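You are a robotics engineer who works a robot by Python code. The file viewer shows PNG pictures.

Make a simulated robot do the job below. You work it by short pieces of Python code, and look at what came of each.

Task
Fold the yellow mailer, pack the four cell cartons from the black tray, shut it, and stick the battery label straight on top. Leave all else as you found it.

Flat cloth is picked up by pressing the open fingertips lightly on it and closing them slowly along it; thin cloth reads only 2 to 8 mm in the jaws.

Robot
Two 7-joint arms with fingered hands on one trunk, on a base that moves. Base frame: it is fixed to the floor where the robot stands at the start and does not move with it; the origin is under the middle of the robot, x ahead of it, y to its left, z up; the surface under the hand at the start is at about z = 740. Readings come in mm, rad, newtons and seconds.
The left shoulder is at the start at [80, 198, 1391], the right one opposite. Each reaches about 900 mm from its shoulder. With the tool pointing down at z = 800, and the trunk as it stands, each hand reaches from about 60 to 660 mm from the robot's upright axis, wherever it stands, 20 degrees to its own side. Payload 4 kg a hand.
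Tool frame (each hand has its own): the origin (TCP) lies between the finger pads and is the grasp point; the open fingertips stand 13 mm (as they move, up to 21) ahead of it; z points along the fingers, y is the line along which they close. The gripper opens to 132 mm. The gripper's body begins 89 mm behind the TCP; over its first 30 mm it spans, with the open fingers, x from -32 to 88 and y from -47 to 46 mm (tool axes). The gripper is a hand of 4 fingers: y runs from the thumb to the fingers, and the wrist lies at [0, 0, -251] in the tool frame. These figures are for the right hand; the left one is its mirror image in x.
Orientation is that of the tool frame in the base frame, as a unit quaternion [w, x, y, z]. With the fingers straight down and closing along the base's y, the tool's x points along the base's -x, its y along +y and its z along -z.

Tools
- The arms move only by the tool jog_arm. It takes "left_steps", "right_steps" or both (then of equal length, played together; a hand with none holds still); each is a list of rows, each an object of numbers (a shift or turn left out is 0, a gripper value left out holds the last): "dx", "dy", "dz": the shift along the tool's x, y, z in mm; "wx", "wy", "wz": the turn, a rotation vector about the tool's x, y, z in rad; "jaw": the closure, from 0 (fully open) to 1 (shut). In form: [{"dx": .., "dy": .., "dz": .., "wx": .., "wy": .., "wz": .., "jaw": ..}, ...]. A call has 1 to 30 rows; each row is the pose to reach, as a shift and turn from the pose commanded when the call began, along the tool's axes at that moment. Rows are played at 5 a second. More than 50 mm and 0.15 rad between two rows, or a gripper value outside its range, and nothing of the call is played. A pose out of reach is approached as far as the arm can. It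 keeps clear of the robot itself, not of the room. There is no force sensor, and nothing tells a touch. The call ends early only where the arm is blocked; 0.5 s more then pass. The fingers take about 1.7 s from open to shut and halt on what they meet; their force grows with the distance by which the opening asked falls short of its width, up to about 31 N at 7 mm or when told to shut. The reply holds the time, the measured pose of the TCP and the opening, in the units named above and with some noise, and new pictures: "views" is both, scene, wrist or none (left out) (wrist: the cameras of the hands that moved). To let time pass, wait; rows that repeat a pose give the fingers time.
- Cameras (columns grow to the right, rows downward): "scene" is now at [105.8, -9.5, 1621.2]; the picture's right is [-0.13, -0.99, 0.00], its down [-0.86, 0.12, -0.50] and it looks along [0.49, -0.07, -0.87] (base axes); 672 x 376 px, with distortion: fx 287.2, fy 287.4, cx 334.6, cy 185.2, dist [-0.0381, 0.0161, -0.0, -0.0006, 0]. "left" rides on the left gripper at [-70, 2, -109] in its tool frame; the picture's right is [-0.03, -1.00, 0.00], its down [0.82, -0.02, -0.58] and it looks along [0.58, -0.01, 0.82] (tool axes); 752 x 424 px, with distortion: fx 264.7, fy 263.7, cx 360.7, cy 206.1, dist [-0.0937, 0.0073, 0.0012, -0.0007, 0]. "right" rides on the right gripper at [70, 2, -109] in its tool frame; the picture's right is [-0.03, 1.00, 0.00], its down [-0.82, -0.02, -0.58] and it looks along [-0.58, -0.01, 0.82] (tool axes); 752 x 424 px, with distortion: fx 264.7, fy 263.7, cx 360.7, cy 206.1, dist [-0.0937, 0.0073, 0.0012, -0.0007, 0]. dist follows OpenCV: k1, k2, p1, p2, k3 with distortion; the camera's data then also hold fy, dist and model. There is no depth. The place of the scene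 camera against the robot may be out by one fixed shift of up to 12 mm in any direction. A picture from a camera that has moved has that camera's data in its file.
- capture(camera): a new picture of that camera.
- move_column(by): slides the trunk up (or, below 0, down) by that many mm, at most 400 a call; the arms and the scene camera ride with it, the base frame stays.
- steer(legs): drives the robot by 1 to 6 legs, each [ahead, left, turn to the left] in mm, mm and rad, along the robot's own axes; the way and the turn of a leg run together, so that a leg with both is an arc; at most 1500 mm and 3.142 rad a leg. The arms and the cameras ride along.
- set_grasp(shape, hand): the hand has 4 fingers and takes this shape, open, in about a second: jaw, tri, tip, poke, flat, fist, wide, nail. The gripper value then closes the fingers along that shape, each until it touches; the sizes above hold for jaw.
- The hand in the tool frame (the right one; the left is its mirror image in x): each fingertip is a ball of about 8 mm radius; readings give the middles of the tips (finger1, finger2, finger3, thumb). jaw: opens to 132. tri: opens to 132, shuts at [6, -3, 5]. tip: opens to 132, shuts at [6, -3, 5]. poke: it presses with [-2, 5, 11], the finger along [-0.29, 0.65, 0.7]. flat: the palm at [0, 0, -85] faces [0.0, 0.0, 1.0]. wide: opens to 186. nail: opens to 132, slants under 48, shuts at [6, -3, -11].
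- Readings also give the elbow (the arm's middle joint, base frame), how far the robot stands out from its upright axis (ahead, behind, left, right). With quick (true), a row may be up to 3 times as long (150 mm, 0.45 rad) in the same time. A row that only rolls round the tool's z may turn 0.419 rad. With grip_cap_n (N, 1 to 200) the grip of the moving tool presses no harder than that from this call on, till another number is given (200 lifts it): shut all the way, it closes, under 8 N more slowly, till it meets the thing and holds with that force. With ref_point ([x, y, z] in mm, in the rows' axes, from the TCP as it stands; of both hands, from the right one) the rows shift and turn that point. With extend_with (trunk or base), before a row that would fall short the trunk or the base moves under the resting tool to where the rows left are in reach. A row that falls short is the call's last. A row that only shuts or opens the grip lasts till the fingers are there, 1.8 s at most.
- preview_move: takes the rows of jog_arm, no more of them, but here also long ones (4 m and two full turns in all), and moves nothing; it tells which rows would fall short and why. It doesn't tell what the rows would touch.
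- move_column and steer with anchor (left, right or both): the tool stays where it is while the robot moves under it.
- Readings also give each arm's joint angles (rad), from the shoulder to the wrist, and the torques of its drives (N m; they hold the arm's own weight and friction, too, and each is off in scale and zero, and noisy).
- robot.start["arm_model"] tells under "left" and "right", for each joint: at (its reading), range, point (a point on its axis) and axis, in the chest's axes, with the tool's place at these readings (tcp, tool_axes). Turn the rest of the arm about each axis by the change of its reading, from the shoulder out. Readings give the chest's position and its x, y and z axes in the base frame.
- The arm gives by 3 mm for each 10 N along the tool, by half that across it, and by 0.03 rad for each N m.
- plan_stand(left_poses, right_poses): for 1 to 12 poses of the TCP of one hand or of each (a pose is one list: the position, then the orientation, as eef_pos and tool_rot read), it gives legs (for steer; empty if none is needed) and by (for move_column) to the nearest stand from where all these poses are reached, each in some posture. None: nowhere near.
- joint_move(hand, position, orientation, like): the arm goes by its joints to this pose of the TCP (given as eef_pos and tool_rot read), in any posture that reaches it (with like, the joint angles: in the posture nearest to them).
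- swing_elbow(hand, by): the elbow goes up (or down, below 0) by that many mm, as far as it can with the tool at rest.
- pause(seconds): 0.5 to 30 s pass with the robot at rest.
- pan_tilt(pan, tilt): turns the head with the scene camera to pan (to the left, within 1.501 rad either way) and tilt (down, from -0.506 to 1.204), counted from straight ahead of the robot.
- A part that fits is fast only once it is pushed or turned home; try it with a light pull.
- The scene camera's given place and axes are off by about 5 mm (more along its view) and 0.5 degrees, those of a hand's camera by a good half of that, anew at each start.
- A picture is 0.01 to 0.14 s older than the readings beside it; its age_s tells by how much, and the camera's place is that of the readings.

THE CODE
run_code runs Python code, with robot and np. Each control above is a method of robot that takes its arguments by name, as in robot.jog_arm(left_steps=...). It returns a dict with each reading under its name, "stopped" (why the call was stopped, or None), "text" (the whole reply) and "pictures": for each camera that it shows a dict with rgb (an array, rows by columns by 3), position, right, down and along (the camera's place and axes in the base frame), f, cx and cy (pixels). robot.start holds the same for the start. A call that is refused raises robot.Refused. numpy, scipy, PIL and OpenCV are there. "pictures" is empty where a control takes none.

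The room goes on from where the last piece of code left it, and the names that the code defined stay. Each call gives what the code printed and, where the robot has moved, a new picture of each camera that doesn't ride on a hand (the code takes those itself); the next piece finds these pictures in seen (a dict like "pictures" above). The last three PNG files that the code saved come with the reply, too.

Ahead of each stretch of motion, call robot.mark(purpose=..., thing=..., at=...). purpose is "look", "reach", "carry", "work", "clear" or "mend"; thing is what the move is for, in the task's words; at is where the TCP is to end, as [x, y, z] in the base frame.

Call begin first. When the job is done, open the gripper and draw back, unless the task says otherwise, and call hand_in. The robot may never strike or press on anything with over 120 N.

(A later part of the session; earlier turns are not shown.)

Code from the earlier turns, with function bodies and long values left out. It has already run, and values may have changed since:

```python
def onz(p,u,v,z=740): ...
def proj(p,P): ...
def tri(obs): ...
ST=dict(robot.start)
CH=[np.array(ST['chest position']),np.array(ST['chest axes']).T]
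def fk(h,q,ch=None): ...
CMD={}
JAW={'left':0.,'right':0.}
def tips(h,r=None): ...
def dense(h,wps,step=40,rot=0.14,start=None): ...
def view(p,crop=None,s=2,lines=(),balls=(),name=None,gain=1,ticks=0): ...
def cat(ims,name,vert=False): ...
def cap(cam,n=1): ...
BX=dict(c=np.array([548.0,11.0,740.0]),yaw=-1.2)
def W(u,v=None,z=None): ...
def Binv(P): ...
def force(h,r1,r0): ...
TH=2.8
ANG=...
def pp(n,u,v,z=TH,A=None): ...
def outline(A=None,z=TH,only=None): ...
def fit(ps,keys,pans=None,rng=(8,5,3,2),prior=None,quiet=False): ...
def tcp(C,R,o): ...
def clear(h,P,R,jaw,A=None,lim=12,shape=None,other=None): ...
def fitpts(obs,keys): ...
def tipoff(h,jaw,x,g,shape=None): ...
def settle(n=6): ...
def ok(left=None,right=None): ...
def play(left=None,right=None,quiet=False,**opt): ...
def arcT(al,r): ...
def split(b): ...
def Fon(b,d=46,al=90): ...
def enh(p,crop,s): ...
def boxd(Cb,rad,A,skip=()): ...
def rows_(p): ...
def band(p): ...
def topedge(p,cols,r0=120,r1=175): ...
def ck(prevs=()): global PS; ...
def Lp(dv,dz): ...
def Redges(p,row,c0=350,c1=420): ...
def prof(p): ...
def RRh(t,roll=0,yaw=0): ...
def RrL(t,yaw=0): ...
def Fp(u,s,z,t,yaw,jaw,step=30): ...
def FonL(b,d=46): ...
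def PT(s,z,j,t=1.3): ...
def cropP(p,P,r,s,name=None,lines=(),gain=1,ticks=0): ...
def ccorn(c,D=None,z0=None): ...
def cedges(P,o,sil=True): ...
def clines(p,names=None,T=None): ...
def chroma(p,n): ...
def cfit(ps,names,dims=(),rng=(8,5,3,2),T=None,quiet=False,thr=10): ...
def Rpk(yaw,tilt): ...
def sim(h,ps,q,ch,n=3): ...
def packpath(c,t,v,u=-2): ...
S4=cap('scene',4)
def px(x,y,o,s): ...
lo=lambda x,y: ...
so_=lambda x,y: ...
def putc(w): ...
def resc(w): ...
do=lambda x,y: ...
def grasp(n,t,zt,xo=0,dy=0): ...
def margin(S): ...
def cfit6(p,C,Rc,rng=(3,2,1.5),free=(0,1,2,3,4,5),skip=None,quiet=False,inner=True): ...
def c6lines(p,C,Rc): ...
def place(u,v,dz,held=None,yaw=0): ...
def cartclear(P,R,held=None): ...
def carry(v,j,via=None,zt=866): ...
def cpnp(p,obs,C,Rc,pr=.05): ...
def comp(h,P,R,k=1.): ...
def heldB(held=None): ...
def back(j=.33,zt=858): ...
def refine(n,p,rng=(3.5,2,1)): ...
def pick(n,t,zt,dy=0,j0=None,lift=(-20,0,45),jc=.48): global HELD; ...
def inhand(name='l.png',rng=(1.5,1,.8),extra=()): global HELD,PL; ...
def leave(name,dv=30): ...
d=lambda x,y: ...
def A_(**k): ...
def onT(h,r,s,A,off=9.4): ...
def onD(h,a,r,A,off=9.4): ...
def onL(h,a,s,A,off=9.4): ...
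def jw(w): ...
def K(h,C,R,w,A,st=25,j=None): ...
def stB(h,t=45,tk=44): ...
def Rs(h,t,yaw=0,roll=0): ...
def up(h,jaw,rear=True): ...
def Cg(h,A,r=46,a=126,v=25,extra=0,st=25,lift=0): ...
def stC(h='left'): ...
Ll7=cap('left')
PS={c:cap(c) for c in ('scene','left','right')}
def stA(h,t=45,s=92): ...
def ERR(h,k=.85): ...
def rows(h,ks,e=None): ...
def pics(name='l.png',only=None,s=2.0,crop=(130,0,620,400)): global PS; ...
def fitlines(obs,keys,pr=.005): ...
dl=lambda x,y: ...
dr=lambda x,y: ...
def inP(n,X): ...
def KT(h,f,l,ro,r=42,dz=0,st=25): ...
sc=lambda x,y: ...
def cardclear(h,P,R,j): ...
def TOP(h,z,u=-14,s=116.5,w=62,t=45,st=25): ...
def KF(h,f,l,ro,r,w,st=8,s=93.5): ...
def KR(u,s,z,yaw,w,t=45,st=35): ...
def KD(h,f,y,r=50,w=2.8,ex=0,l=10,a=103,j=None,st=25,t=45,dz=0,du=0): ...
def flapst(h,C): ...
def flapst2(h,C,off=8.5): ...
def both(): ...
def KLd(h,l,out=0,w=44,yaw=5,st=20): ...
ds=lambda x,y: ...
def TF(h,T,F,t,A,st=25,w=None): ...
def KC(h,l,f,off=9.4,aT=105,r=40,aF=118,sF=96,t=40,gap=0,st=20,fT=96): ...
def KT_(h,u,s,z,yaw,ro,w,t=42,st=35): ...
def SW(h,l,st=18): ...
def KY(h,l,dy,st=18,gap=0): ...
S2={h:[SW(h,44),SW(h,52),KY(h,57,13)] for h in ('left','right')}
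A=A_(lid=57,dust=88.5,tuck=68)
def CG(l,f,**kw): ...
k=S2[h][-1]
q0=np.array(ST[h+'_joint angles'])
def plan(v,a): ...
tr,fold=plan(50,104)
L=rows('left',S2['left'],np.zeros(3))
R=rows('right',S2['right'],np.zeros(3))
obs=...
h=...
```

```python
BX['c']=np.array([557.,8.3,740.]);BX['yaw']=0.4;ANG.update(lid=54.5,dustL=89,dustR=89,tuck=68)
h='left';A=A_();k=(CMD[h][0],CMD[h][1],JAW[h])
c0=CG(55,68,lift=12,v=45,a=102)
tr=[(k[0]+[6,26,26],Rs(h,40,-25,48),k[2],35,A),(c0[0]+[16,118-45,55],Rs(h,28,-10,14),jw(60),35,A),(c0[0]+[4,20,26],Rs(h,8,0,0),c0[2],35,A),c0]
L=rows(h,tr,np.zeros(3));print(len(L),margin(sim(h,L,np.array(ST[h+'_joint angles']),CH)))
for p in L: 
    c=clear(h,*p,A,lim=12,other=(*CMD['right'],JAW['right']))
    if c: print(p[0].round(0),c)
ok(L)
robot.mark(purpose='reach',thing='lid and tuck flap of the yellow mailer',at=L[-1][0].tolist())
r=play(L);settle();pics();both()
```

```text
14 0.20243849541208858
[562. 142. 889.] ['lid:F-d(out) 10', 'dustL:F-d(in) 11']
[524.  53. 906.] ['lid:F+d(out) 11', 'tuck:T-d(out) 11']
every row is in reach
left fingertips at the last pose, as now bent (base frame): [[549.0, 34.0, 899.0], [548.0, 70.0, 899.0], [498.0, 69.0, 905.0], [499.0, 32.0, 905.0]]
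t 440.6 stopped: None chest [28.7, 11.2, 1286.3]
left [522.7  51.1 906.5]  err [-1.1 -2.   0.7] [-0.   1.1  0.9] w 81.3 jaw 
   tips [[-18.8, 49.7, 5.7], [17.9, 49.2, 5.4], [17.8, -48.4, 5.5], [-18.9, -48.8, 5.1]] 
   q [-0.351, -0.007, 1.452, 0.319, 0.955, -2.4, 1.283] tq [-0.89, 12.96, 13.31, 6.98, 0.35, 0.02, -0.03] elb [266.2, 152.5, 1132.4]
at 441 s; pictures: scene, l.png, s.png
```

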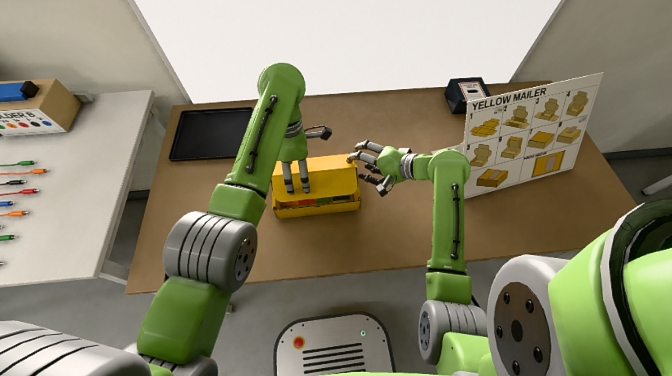

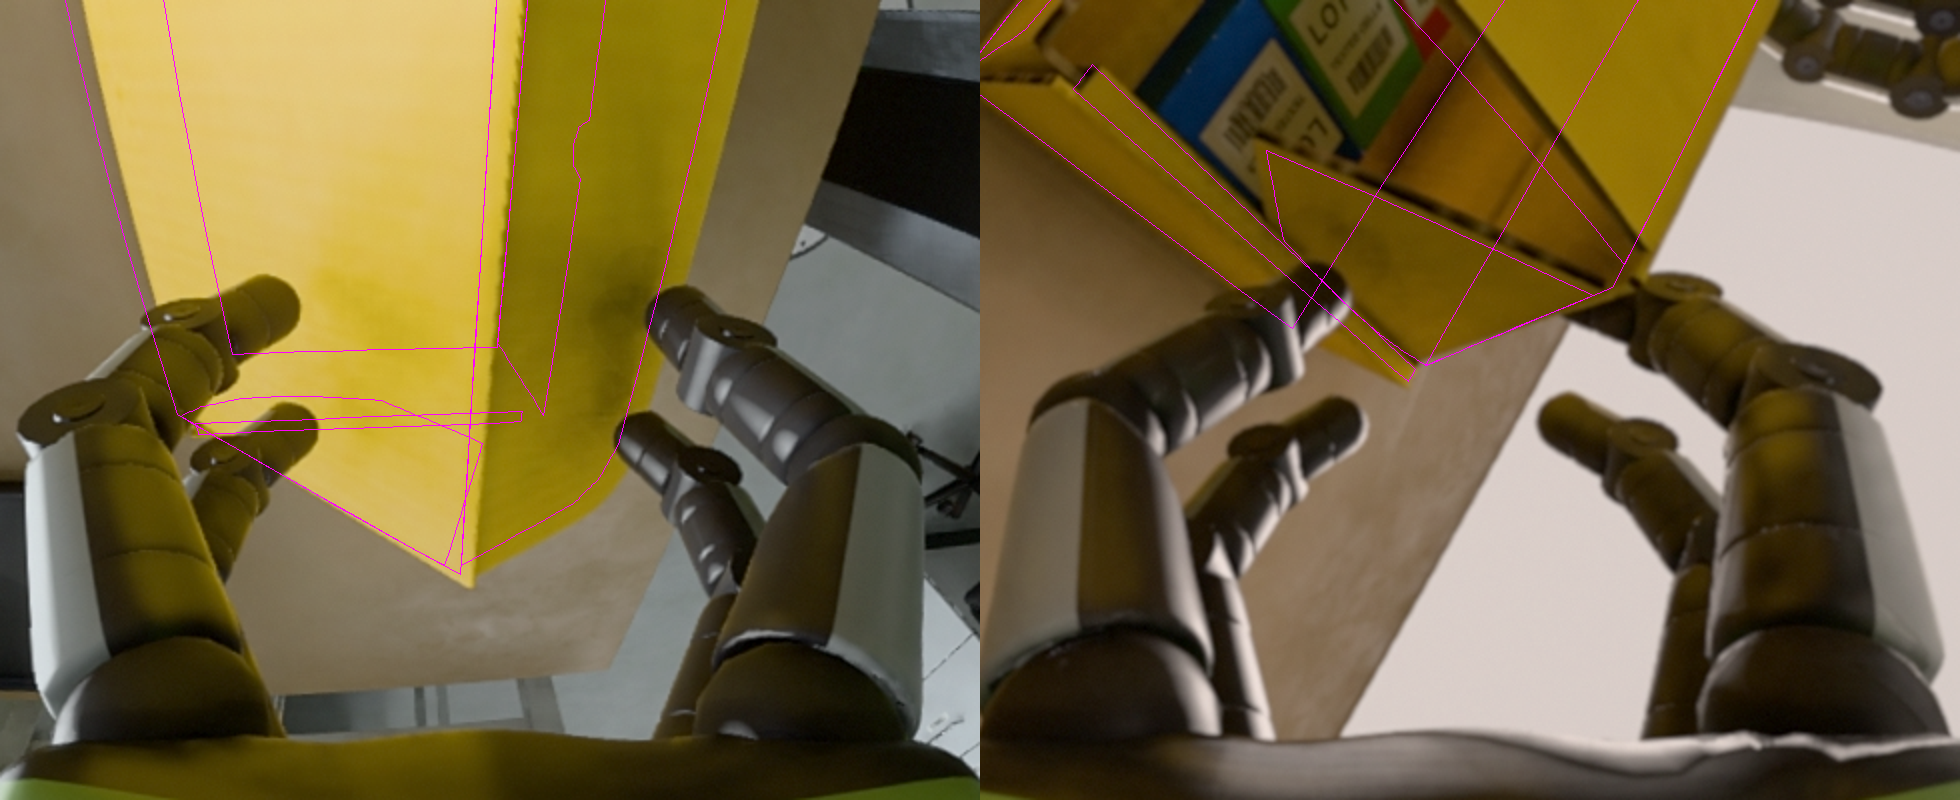

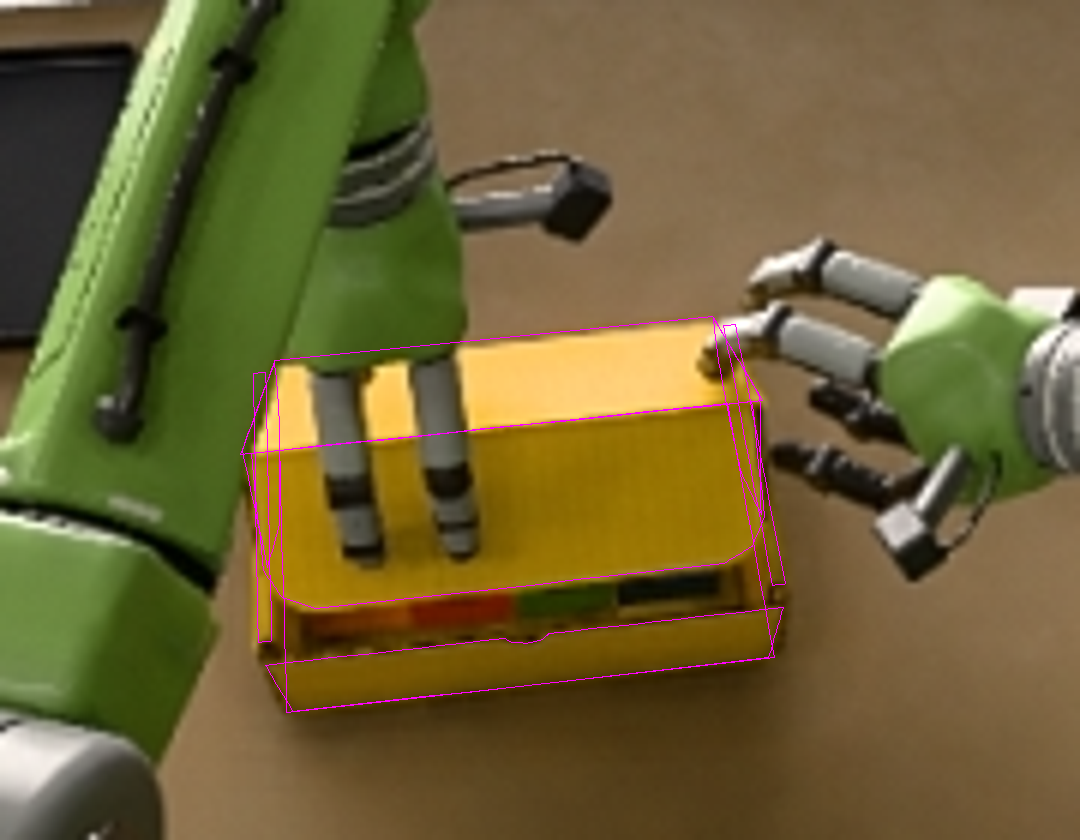

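```python
BX['c'][0]=556.
e=np.array([0,-1.,0.5])
fold=[CG(l,f,v=45,a=102,st=12) for l,f in ((55.5,68),(57,78),(60,90),(63,102))]
for kk in fold: print(kk[0].round(0),round(132*(1-kk[2])),pp('tuck',365,0,1.4,kk[4]).round(0),clear(h,kk[0],kk[1],kk[2],kk[4],lim=10,other=(*CMD['right'],JAW['right'])))
L=rows('left',fold,e);print(len(L));ok(L)
robot.mark(purpose='work',thing='tuck flap of the yellow mailer',at=L[-1][0].tolist())
r0=dict(ST);r=play(L);settle();ANG.update(lid=63,tuck=100);pics()
def full(only=['tuck','lid','dustL','dustR','front','spL','spR']):
    cat([view(PS[h],(0,0,752,424),1.32,outline(z=1.4,only=only),gain=1.3) for h in ('left','right')],'l.png');view(PS['scene'],(230,110,410,250),6,outline(z=1.4,only=only),name='s.png')
full()
```

```text
[521.  53. 895.] 69 [-93.   0. 134.] ['lid:F-d(out) 0', 'tuck:T-d(out) 0']
[520.  53. 888.] 65 [-88.   0. 120.] ['lid:F-d(out) -0', 'tuck:T+d(out) -0']
[519.  53. 878.] 61 [-79.   0. 102.] ['lid:F+d(out) 0', 'tuck:T-d(out) -0']
[519.  53. 869.] 55 [-68.   0.  88.] ['lid:F+d(out) -0', 'tuck:T+d(out) 0']
6
every row is in reach
left fingertips at the last pose, as now bent (base frame): [[568.0, 35.0, 880.0], [567.0, 71.0, 880.0], [473.0, 69.0, 850.0], [474.0, 32.0, 851.0]]
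t 442.4 stopped: None chest [28.4, 10.9, 1286.4]
left [519.1  51.  870.4]  err [ 0.2 -3.   1.7] [-0.1  0.6  1.2] w 52.1 jaw 
   tips [[-17.9, 31.0, 4.3], [18.4, 33.0, 5.3], [17.5, -33.6, 4.9], [-19.8, -34.2, 4.5]] 
   q [-0.45, -0.489, 1.363, 0.986, 0.496, -1.934, 1.073] tq [-1.12, 6.52, 11.44, 5.97, 0.09, -0.07, -0.05] elb [167.8, 177.1, 1056.9]
at 442 s; pictures: scene, l.png, s.png
```

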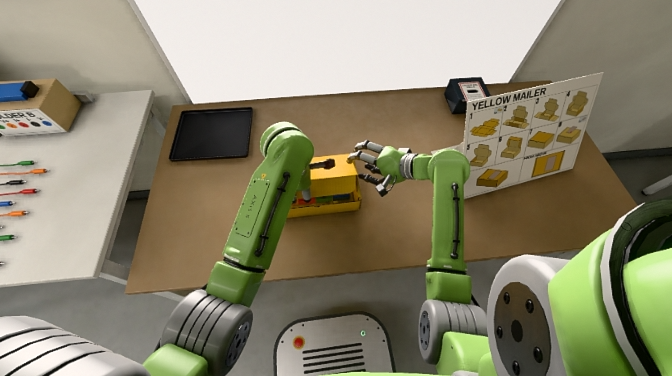

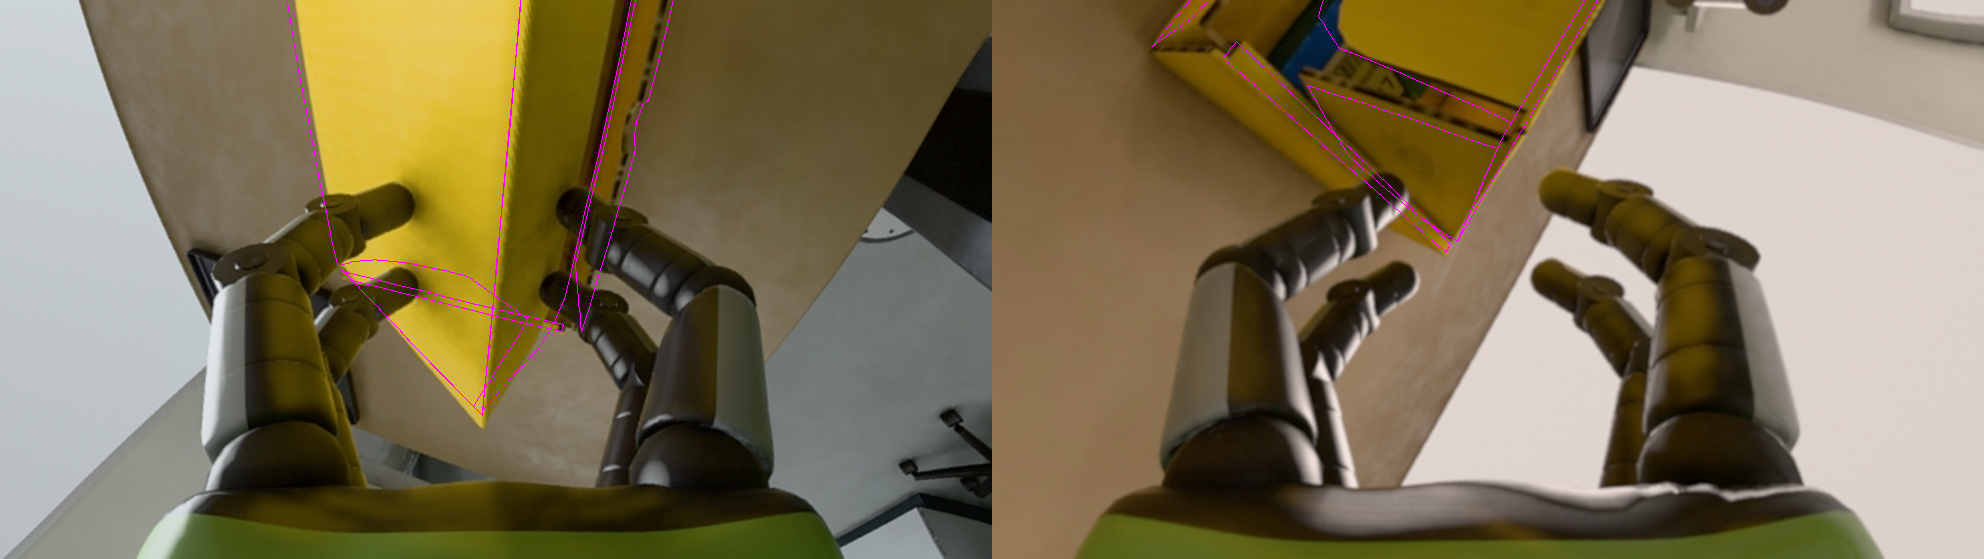

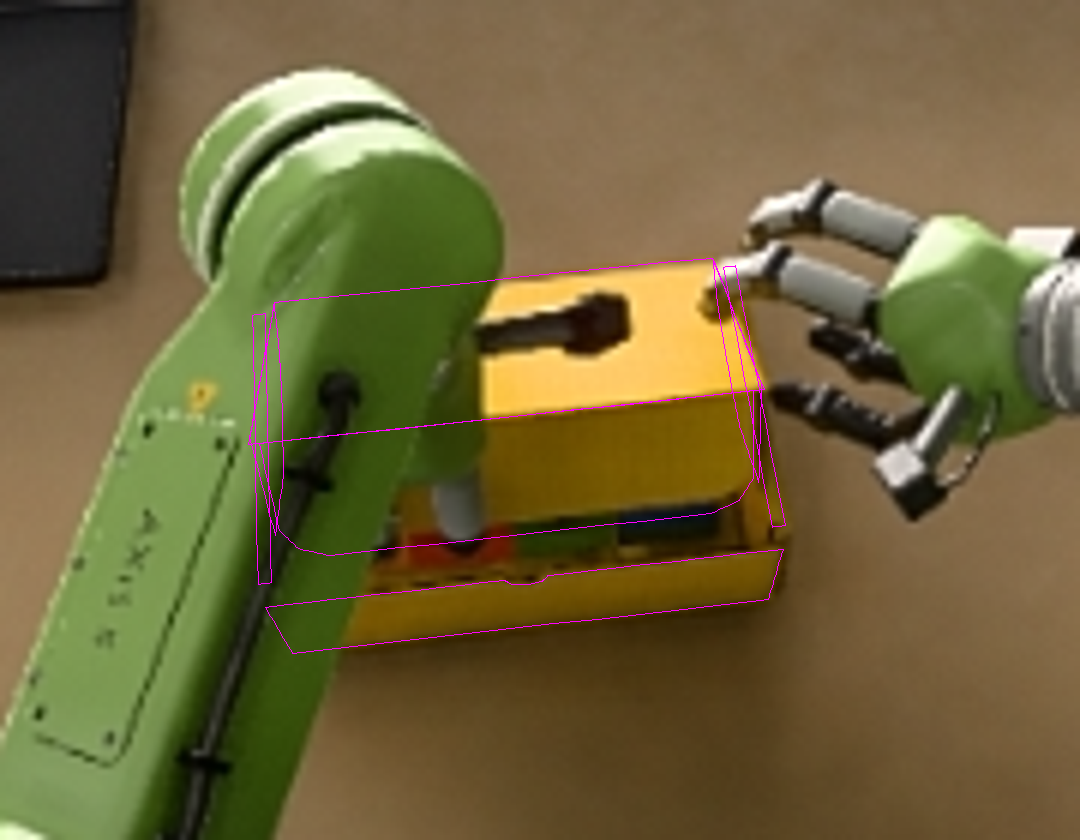

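```python
fold=[CG(l,f,v=45,a=102,st=12) for l,f in ((68,100),(73.5,97))]
for kk in fold: print(kk[0].round(0),round(132*(1-kk[2])),pp('tuck',365,0,1.4,kk[4]).round(0),clear(h,kk[0],kk[1],kk[2],kk[4],lim=10,other=(*CMD['right'],JAW['right'])))
fold=[(k[0],k[1],JAW['left'])+k[3:] for k in fold]
L=rows('left',fold,np.array([0,-1.,1.]));print(len(L));ok(L)
robot.mark(purpose='work',thing='tuck flap and lid of the yellow mailer',at=L[-1][0].tolist())
r=play(L);settle();ANG.update(lid=73,tuck=98);pics();full()
```

```text
[514.  53. 859.] 56 [-71.   0.  75.] ['lid:F-d(out) -0', 'tuck:T-d(out) 0']
[509.  53. 848.] 57 [-74.   0.  62.] ['front:T-d(in) 6', 'lid:F-d(out) -0', 'tuck:T+d(out) 0']
3
every row is in reach
left fingertips at the last pose, as now bent (base frame): [[540.0, 35.0, 858.0], [541.0, 71.0, 858.0], [482.0, 69.0, 830.0], [482.0, 32.0, 830.0]]
t 443.4 stopped: None chest [25.5, 10.2, 1285.9]
left [508.9  51.2 849. ]  err [-0.5 -2.8  2.3] [-0.1  0.7  1.2] w 55.2 jaw 
   tips [[-18.3, 34.0, 5.0], [17.9, 35.2, 5.2], [18.4, -35.2, 5.4], [-17.8, -36.1, 4.8]] 
   q [-0.506, -0.602, 1.246, 1.18, 0.316, -1.731, 1.04] tq [-0.83, 5.54, 11.19, 6.56, -0.16, 0.35, -0.09] elb [133.7, 192.8, 1034.2]
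at 443 s; pictures: scene, l.png, s.png
```

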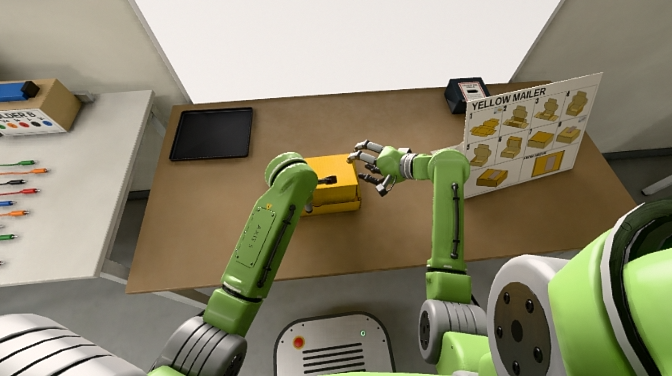

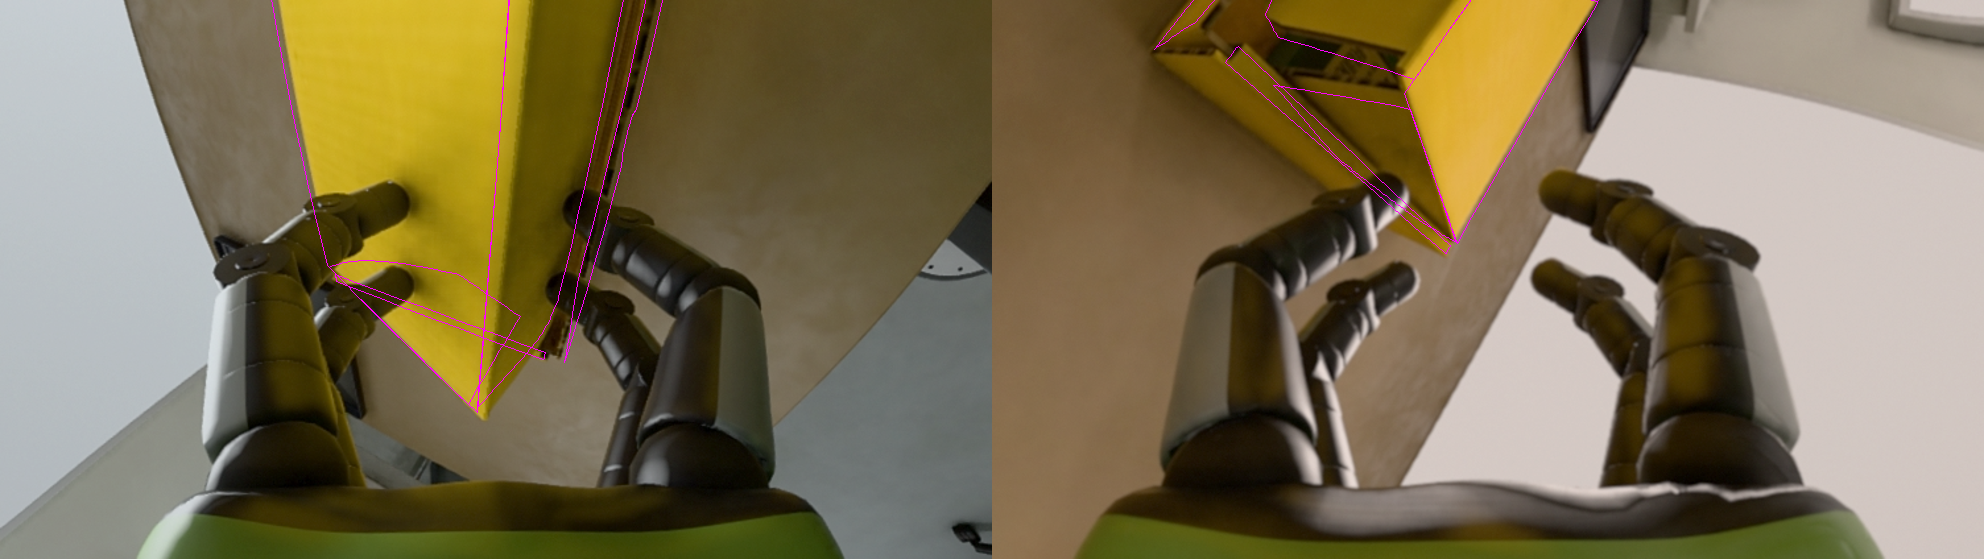

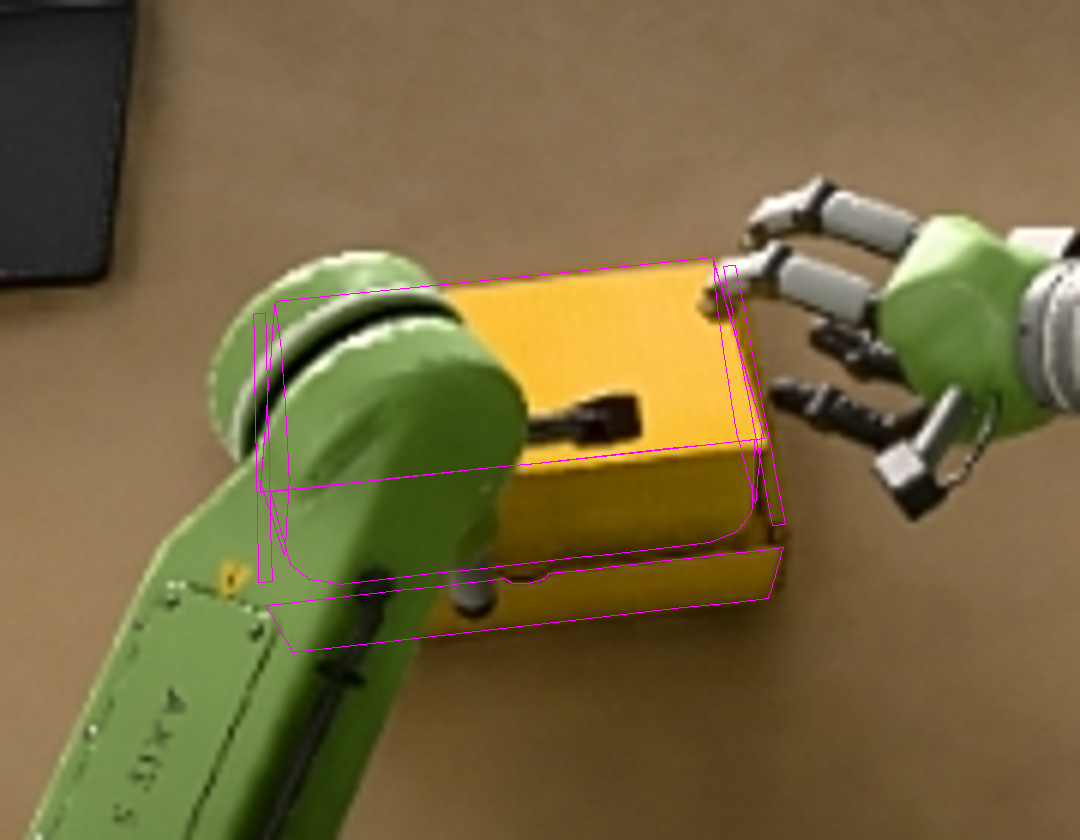

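```python
def KP(l,w,ro,f=90,a=102,v=45,st=12,h='left'):
    A=A_(lid=l,tuck=f,dust=89);R=Rs(h,0,0,ro);return (tcp(W(pp('lid',149.5+a,v,TH/2-9.4,A)),R,tipoff(h,jw(w),0,1)),R,jw(w),st,A)
pr=[KP(74.5,70,16),KP(80,76,12),KP(87,76,8),KP(95,76,5)]
for p in rows('left',pr,np.zeros(3)): print(p[0].round(0),[c for c in clear(h,*p,A_(lid=95,tuck=88),lim=10,other=(*CMD['right'],JAW['right']))])
L=rows('left',pr,np.array([0,-1.,1.]));print(len(L),margin(sim('left',L,np.array(ST['left_joint angles']),CH)));ok(L)
robot.mark(purpose='work',thing='lid of the yellow mailer',at=L[-1][0].tolist())
r0=dict(ST);r=play(L);settle();ANG.update(lid=94,tuck=86);pics();full(['lid','front','spL','spR']);print(Binv(tips('left')).round(1),force('left',r,r0))
```

```text
[505.  53. 849.] ['front:T+d(in) 7']
[501.  53. 851.] []
[494.  53. 844.] []
[490.  53. 835.] []
[488.  53. 823.] ['lid:F-d(out) 0']
5 0.35115412840275695
every row is in reach
left fingertips at the last pose, as now bent (base frame): [[523.0, 34.0, 822.0], [523.0, 70.0, 822.0], [453.0, 68.0, 817.0], [453.0, 32.0, 817.0]]
t 444.9 stopped: None chest [26.5, 11.4, 1285.9]
left [486.2  50.  824.8]  err [-2.2 -3.8  2.5] [-0.2  0.6  1.1] w 76.1 jaw 
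   tips [[-17.8, 47.0, 4.6], [18.0, 48.3, 5.1], [17.5, -46.0, 4.8], [-18.7, -46.4, 5.1]] 
   q [-0.422, -0.387, 1.288, 0.855, 0.675, -2.079, 1.138] tq [-0.68, 7.67, 11.59, 6.1, 0.45, 0.26, -0.07] elb [186.9, 172.3, 1056.5]
[[ -22.    25.3   83.9]
 [ -21.3   61.1   83.3]
 [-115.3   58.8   76.4]
 [-115.    22.6   76.2]] [-0.499  1.115 -1.049]
at 445 s; pictures: scene, l.png, s.png
```

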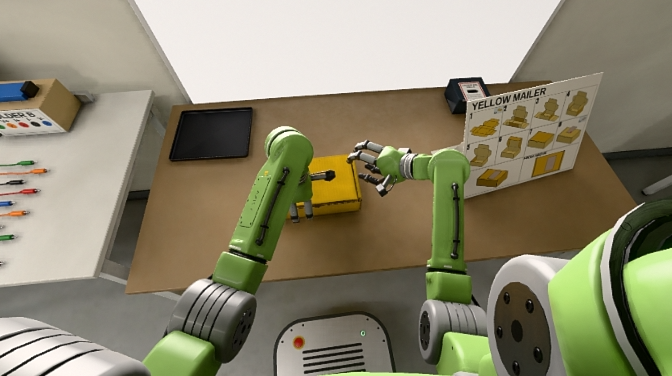

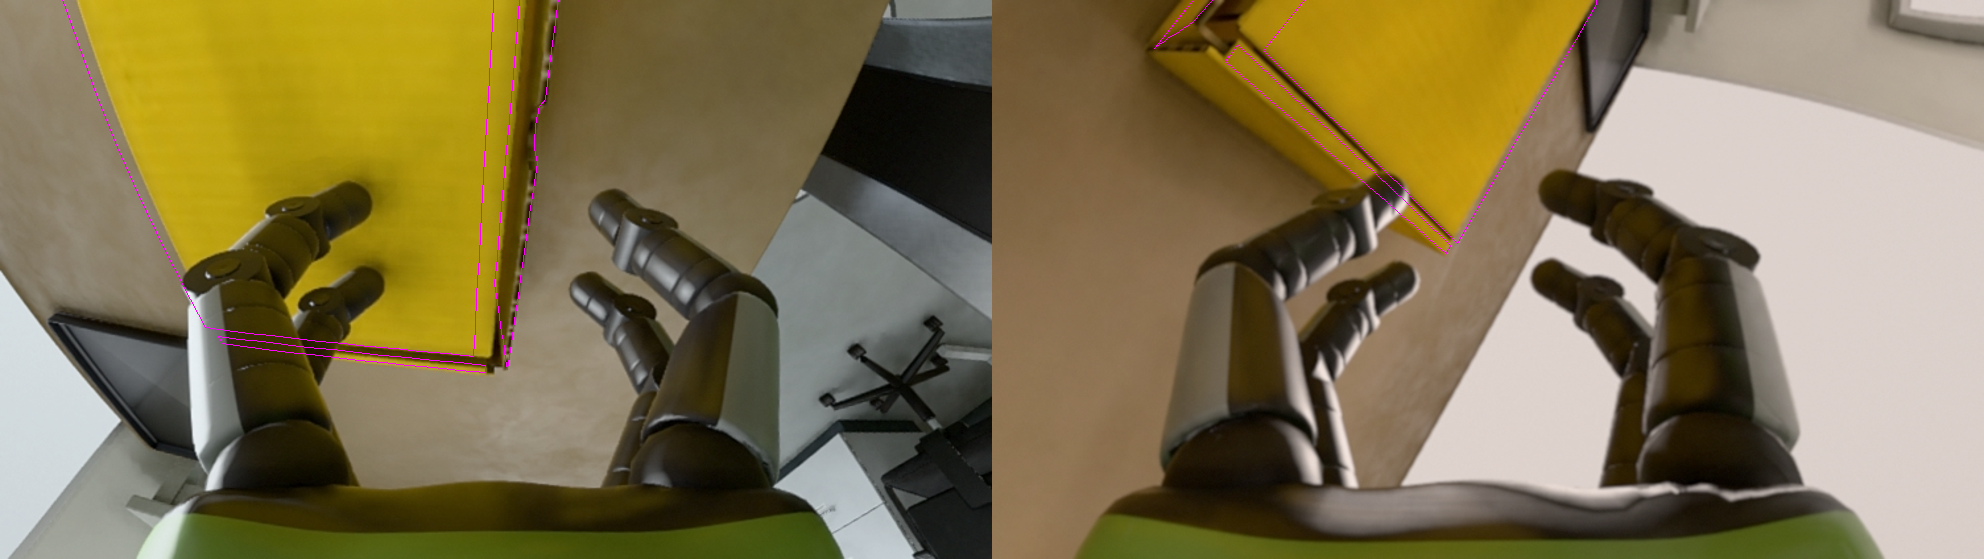

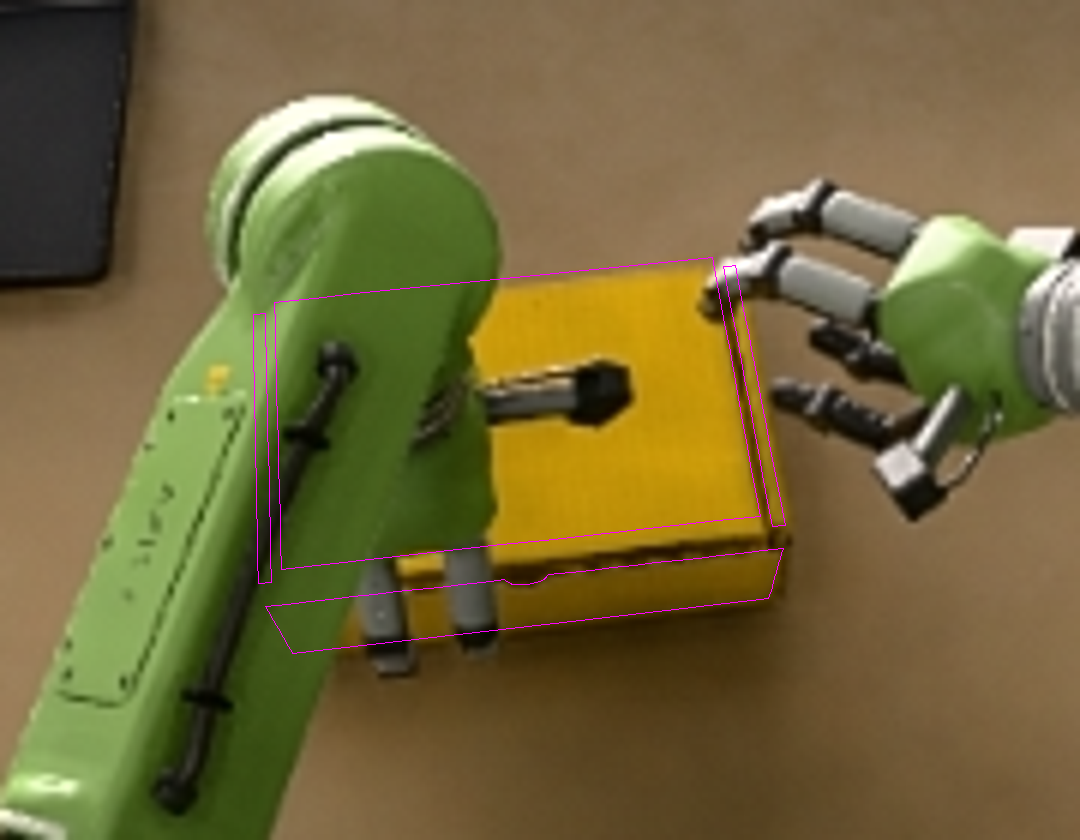

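```python
P,R_=CMD['left'];j=JAW['left']
robot.mark(purpose='work',thing='lid of the yellow mailer',at=(P+[0,0,-6]).tolist())
r0=dict(ST);L=[(P+[0,0,-3],R_,j)]+[(P+[0,0,-6],R_,j)]*7;ok(L);r=play(L,quiet=True);print(Binv(tips('left')).round(1),force('left',r,r0).round(1));Pp={c:cap(c) for c in ('left','right')}
robot.mark(purpose='clear',thing='lid of the yellow mailer',at=(P+[0,0,22]).tolist())
L=[(P+[0,0,z],R_,j) for z in (-2,3,9,16,24)];r=play(L);settle();pics();ANG.update(back=90,lid=90,tuck=86);full(['lid','front','spL','spR'])
```

```text
every row is in reach
left fingertips at the last pose, as now bent (base frame): [[535.0, 34.0, 817.0], [535.0, 70.0, 817.0], [442.0, 68.0, 810.0], [443.0, 32.0, 810.0]]
[[ -20.4   27.5   82.5]
 [ -19.7   63.    82.4]
 [-112.2   60.6   74.3]
 [-111.9   24.4   74.1]] [0.8 1.  7.2]
t 448.7 stopped: None chest [27.2, 10.9, 1286.6]
left [489.4  51.  849.6]  err [ 1.  -2.8  3.3] [-0.2  0.8  1.1] w 75.4 jaw 
   tips [[-18.4, 45.6, 5.2], [18.0, 46.9, 5.1], [17.5, -46.0, 4.8], [-18.7, -46.4, 5.1]] 
   q [-0.419, -0.4, 1.36, 0.843, 0.719, -2.15, 1.176] tq [-0.53, 8.46, 13.28, 7.49, 0.24, 0.06, -0.08] elb [185.9, 171.6, 1064.7]
at 449 s; pictures: scene, l.png, s.png
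```

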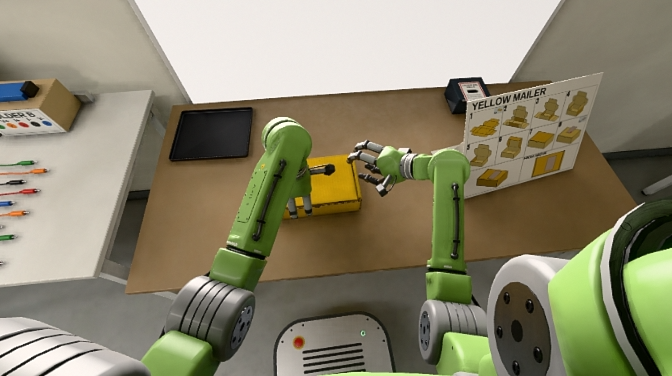

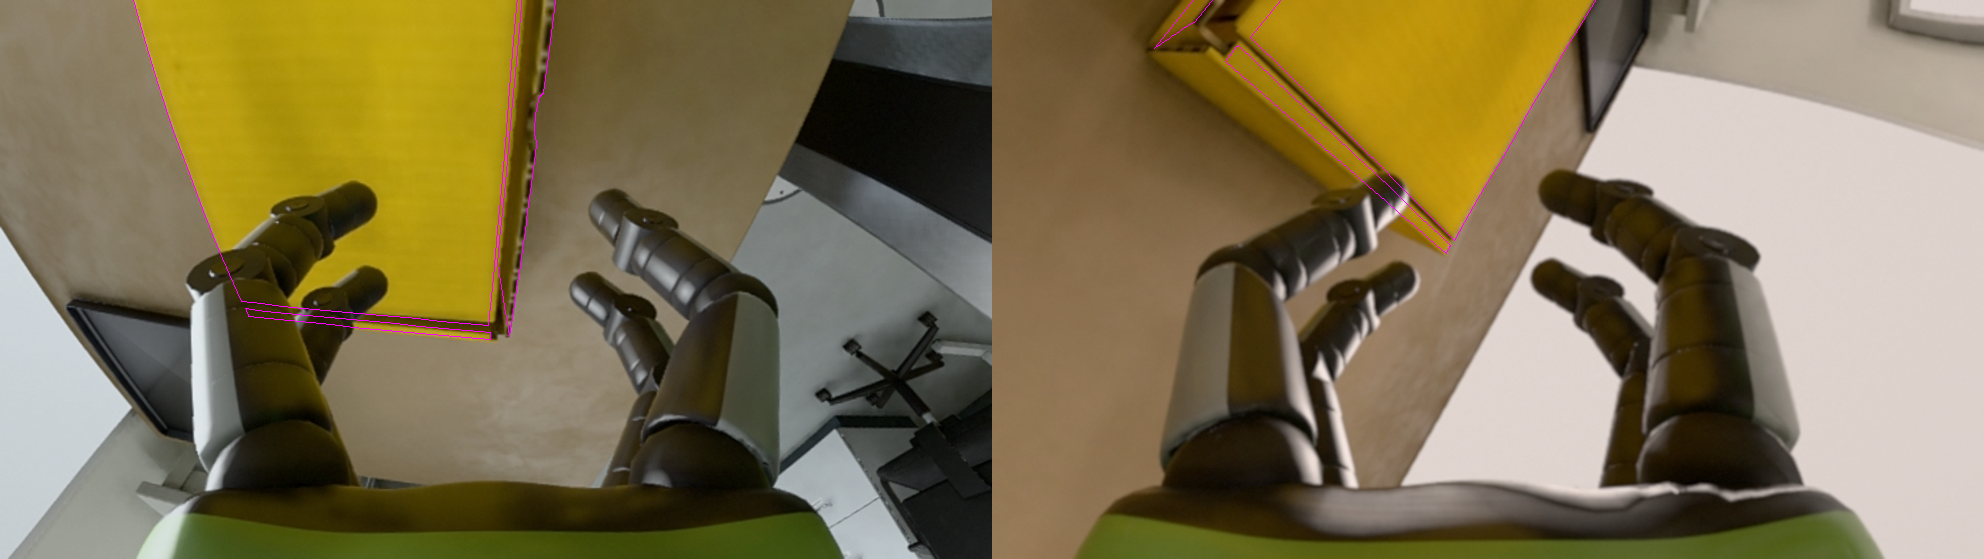

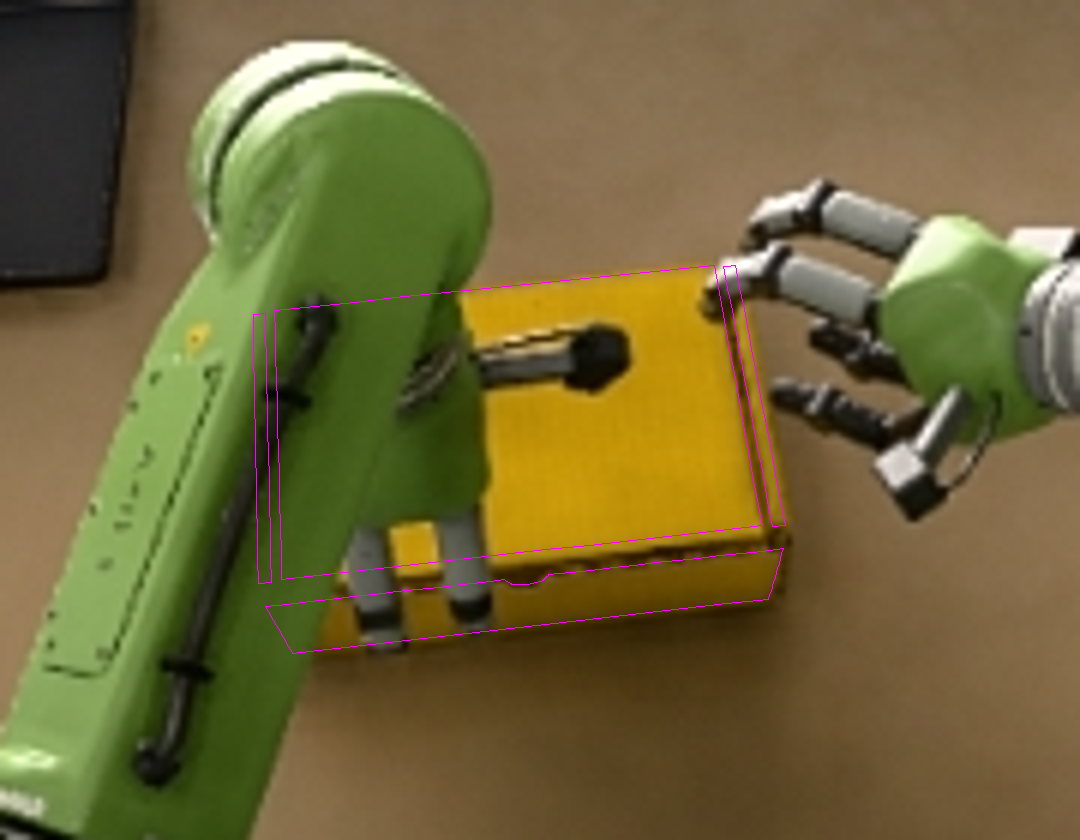

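```python
cat([view(p,(100,0,380,210),3.5,gain=1.3) for p in (Pp['right'],PS['right'])],'a.png')
ims=[]
for nm in ('S4','S5','S6','S7','Ll7'):
    p=globals()[nm];p=p if 'rgb' in p else p['scene'];print(nm,np.round(p['position'],0),proj(p,[[850,-580,810]]).round(0))
    ims.append(cropP(p,[860,-580,790],44 if nm!='Ll7' else 56,7 if nm!='Ll7' else 5.5,gain=1.4))
ims.append(cropP(PS['scene'],[860,-580,790],44,7,gain=1.4))
cat([cat(ims[:3],None),cat(ims[3:],None)],'b.png',True)
```

```text
S4 [ 275.  152. 1499.] [[529. 113.]]
S5 [ 277.  152. 1493.] [[530. 112.]]
S6 [  37.   -1. 1493.] [[466.  70.]]
S7 [  39.   -0. 1529.] [[463.  78.]]
Ll7 [ 246.  -84. 1025.] [[619. 347.]]
at 449 s; pictures: a.png, b.png
```

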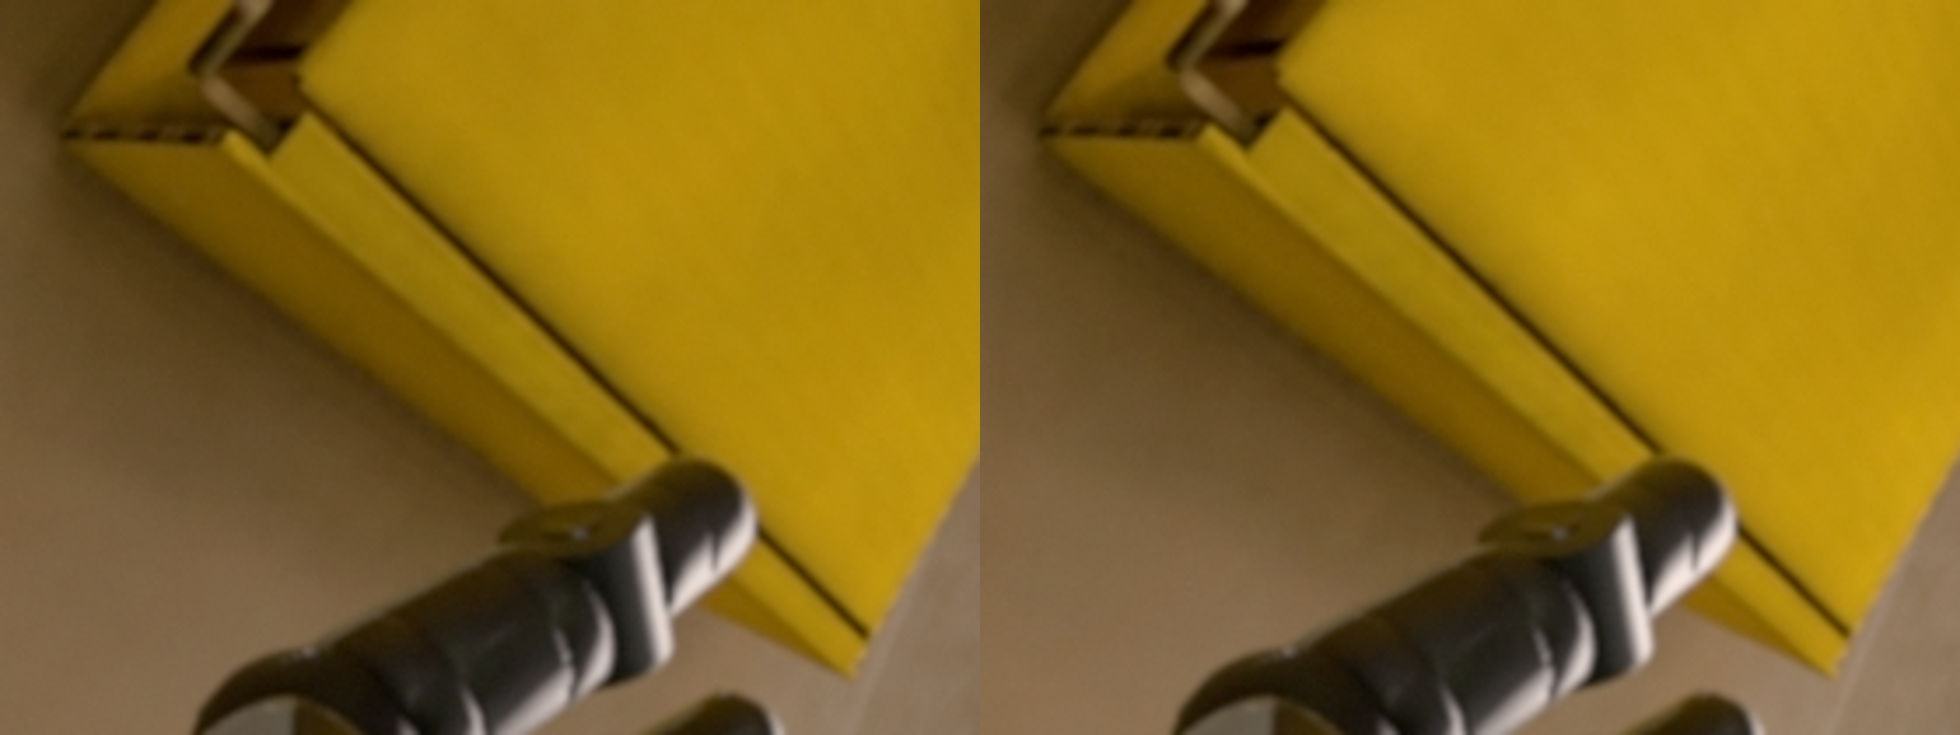

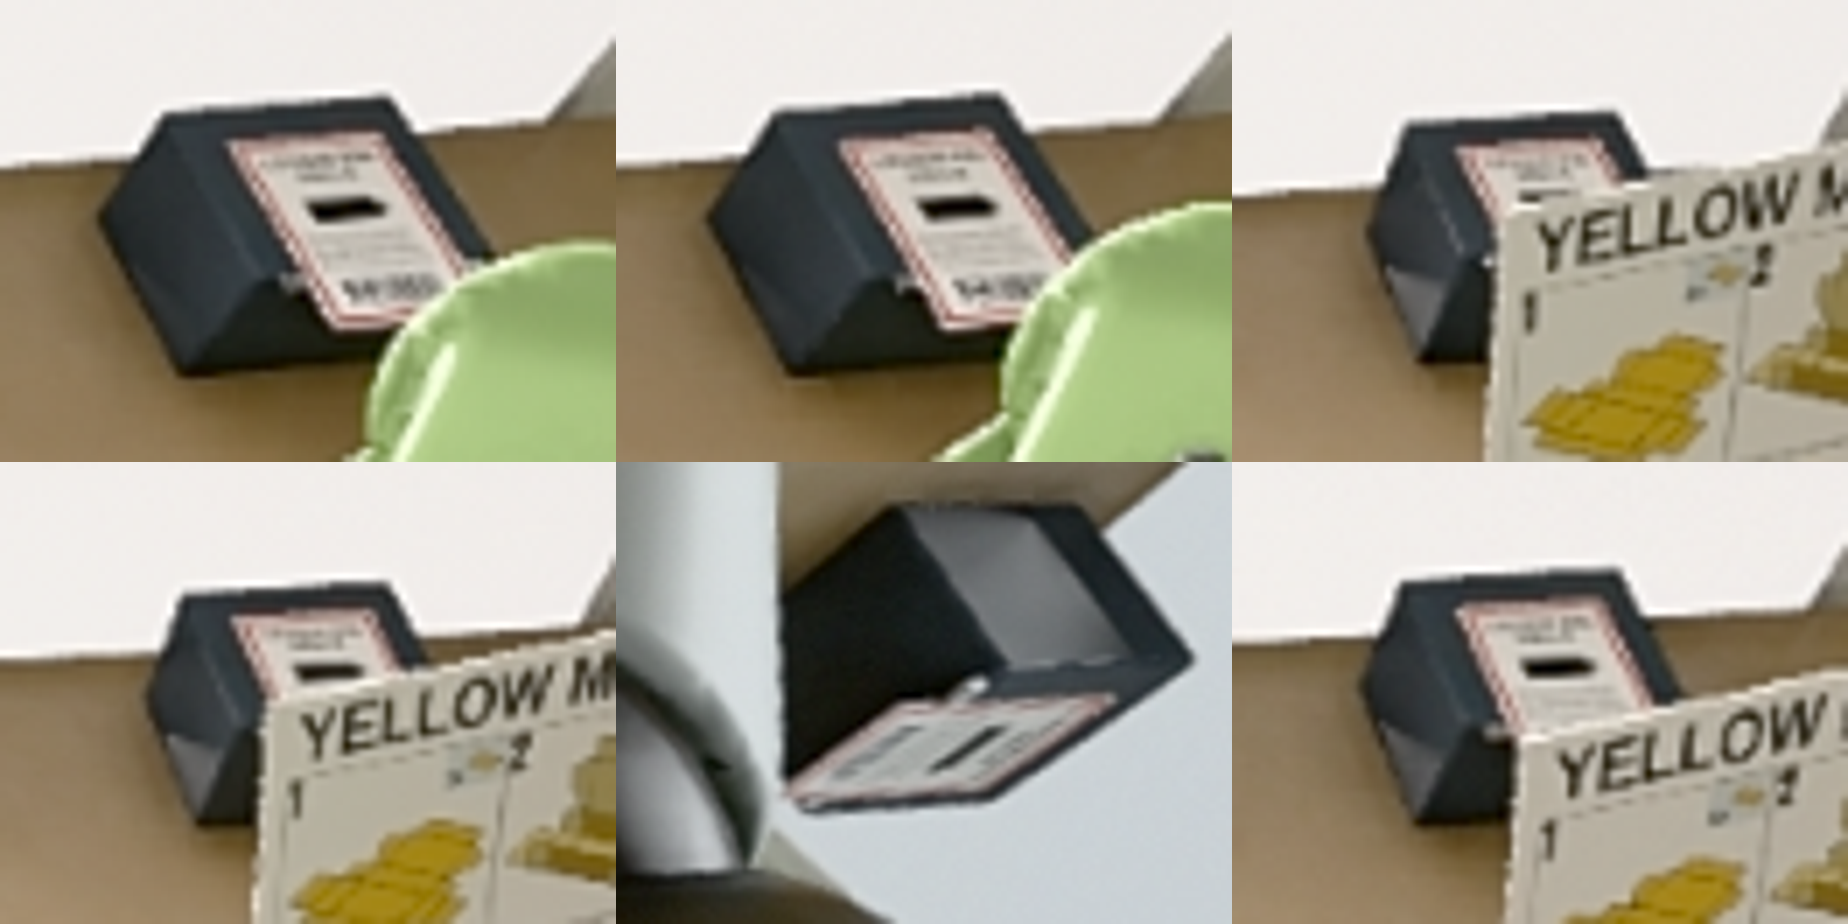

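```python
PS_shut=dict(PS)
def mk(p,ox,oy,r,s):
    u,v=proj(p,[[860,-580,790]])[0];o=(int(u)-r,int(v)-int(r*.75));return lambda x,y:(p,*px(x-ox,y-oy,o,s))
a4=mk(S4,0,0,44,7);a7=mk(Ll7,616,462,56,5.5);aP=mk(PS['scene'],1232,462,44,7)
for nm,ob in dict(labFL=[a4(226,141),a7(1113,697),aP(1453,603)],labFR=[a4(383,131),a7(975,797),aP(1608,596)],labNL=[a4(333,334),a7(893,703)],topFL=[a4(163,113),a7(1195,657),aP(1403,583)],topFR=[a4(389,95),a7(997,800),aP(1620,568)],topNL=[a4(249,284),a7(1010,672),aP(1462,728)],baseNL=[a4(182,378),a7(897,507),aP(1417,825)],baseFL=[a4(98,218),a7(1080,507),aP(1358,688)],bar=[a4(282,284),a7(980,682),aP(1487,731)]).items():
    X,e=tri(ob);print(nm,X.round(1),np.round(e,1))
p,u,v=a7(783,798);print(onz(p,u,v,815).round(1))
view(PS['scene'],(440,60,620,210),7,name='a.png',ticks=10)
```

```text
labFL [ 905.6 -539.8  813.9] [0.8 1.6 2.4]
labFR [ 900.3 -619.2  816.2] [0.8 0.4 1.1]
labNL [ 784.1 -534.2  813.2] [0.4 0.4]
topFL [ 928.6 -518.8  811.7] [1.  1.3 0.8]
topFR [ 924.8 -634.5  814.1] [1.6 3.2 1.6]
topNL [ 816.6 -509.3  815.7] [1.3 0.4 1.3]
baseNL [ 819.5 -513.2  745.1] [1.6 2.1 1.1]
baseFL [ 925.  -516.7  743.8] [1.5 1.1 0.6]
bar [ 816.2 -523.8  813.2] [1.5 1.9 0.5]
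[ 789.2 -607.8  815. ]
at 449 s; pictures: a.png
```

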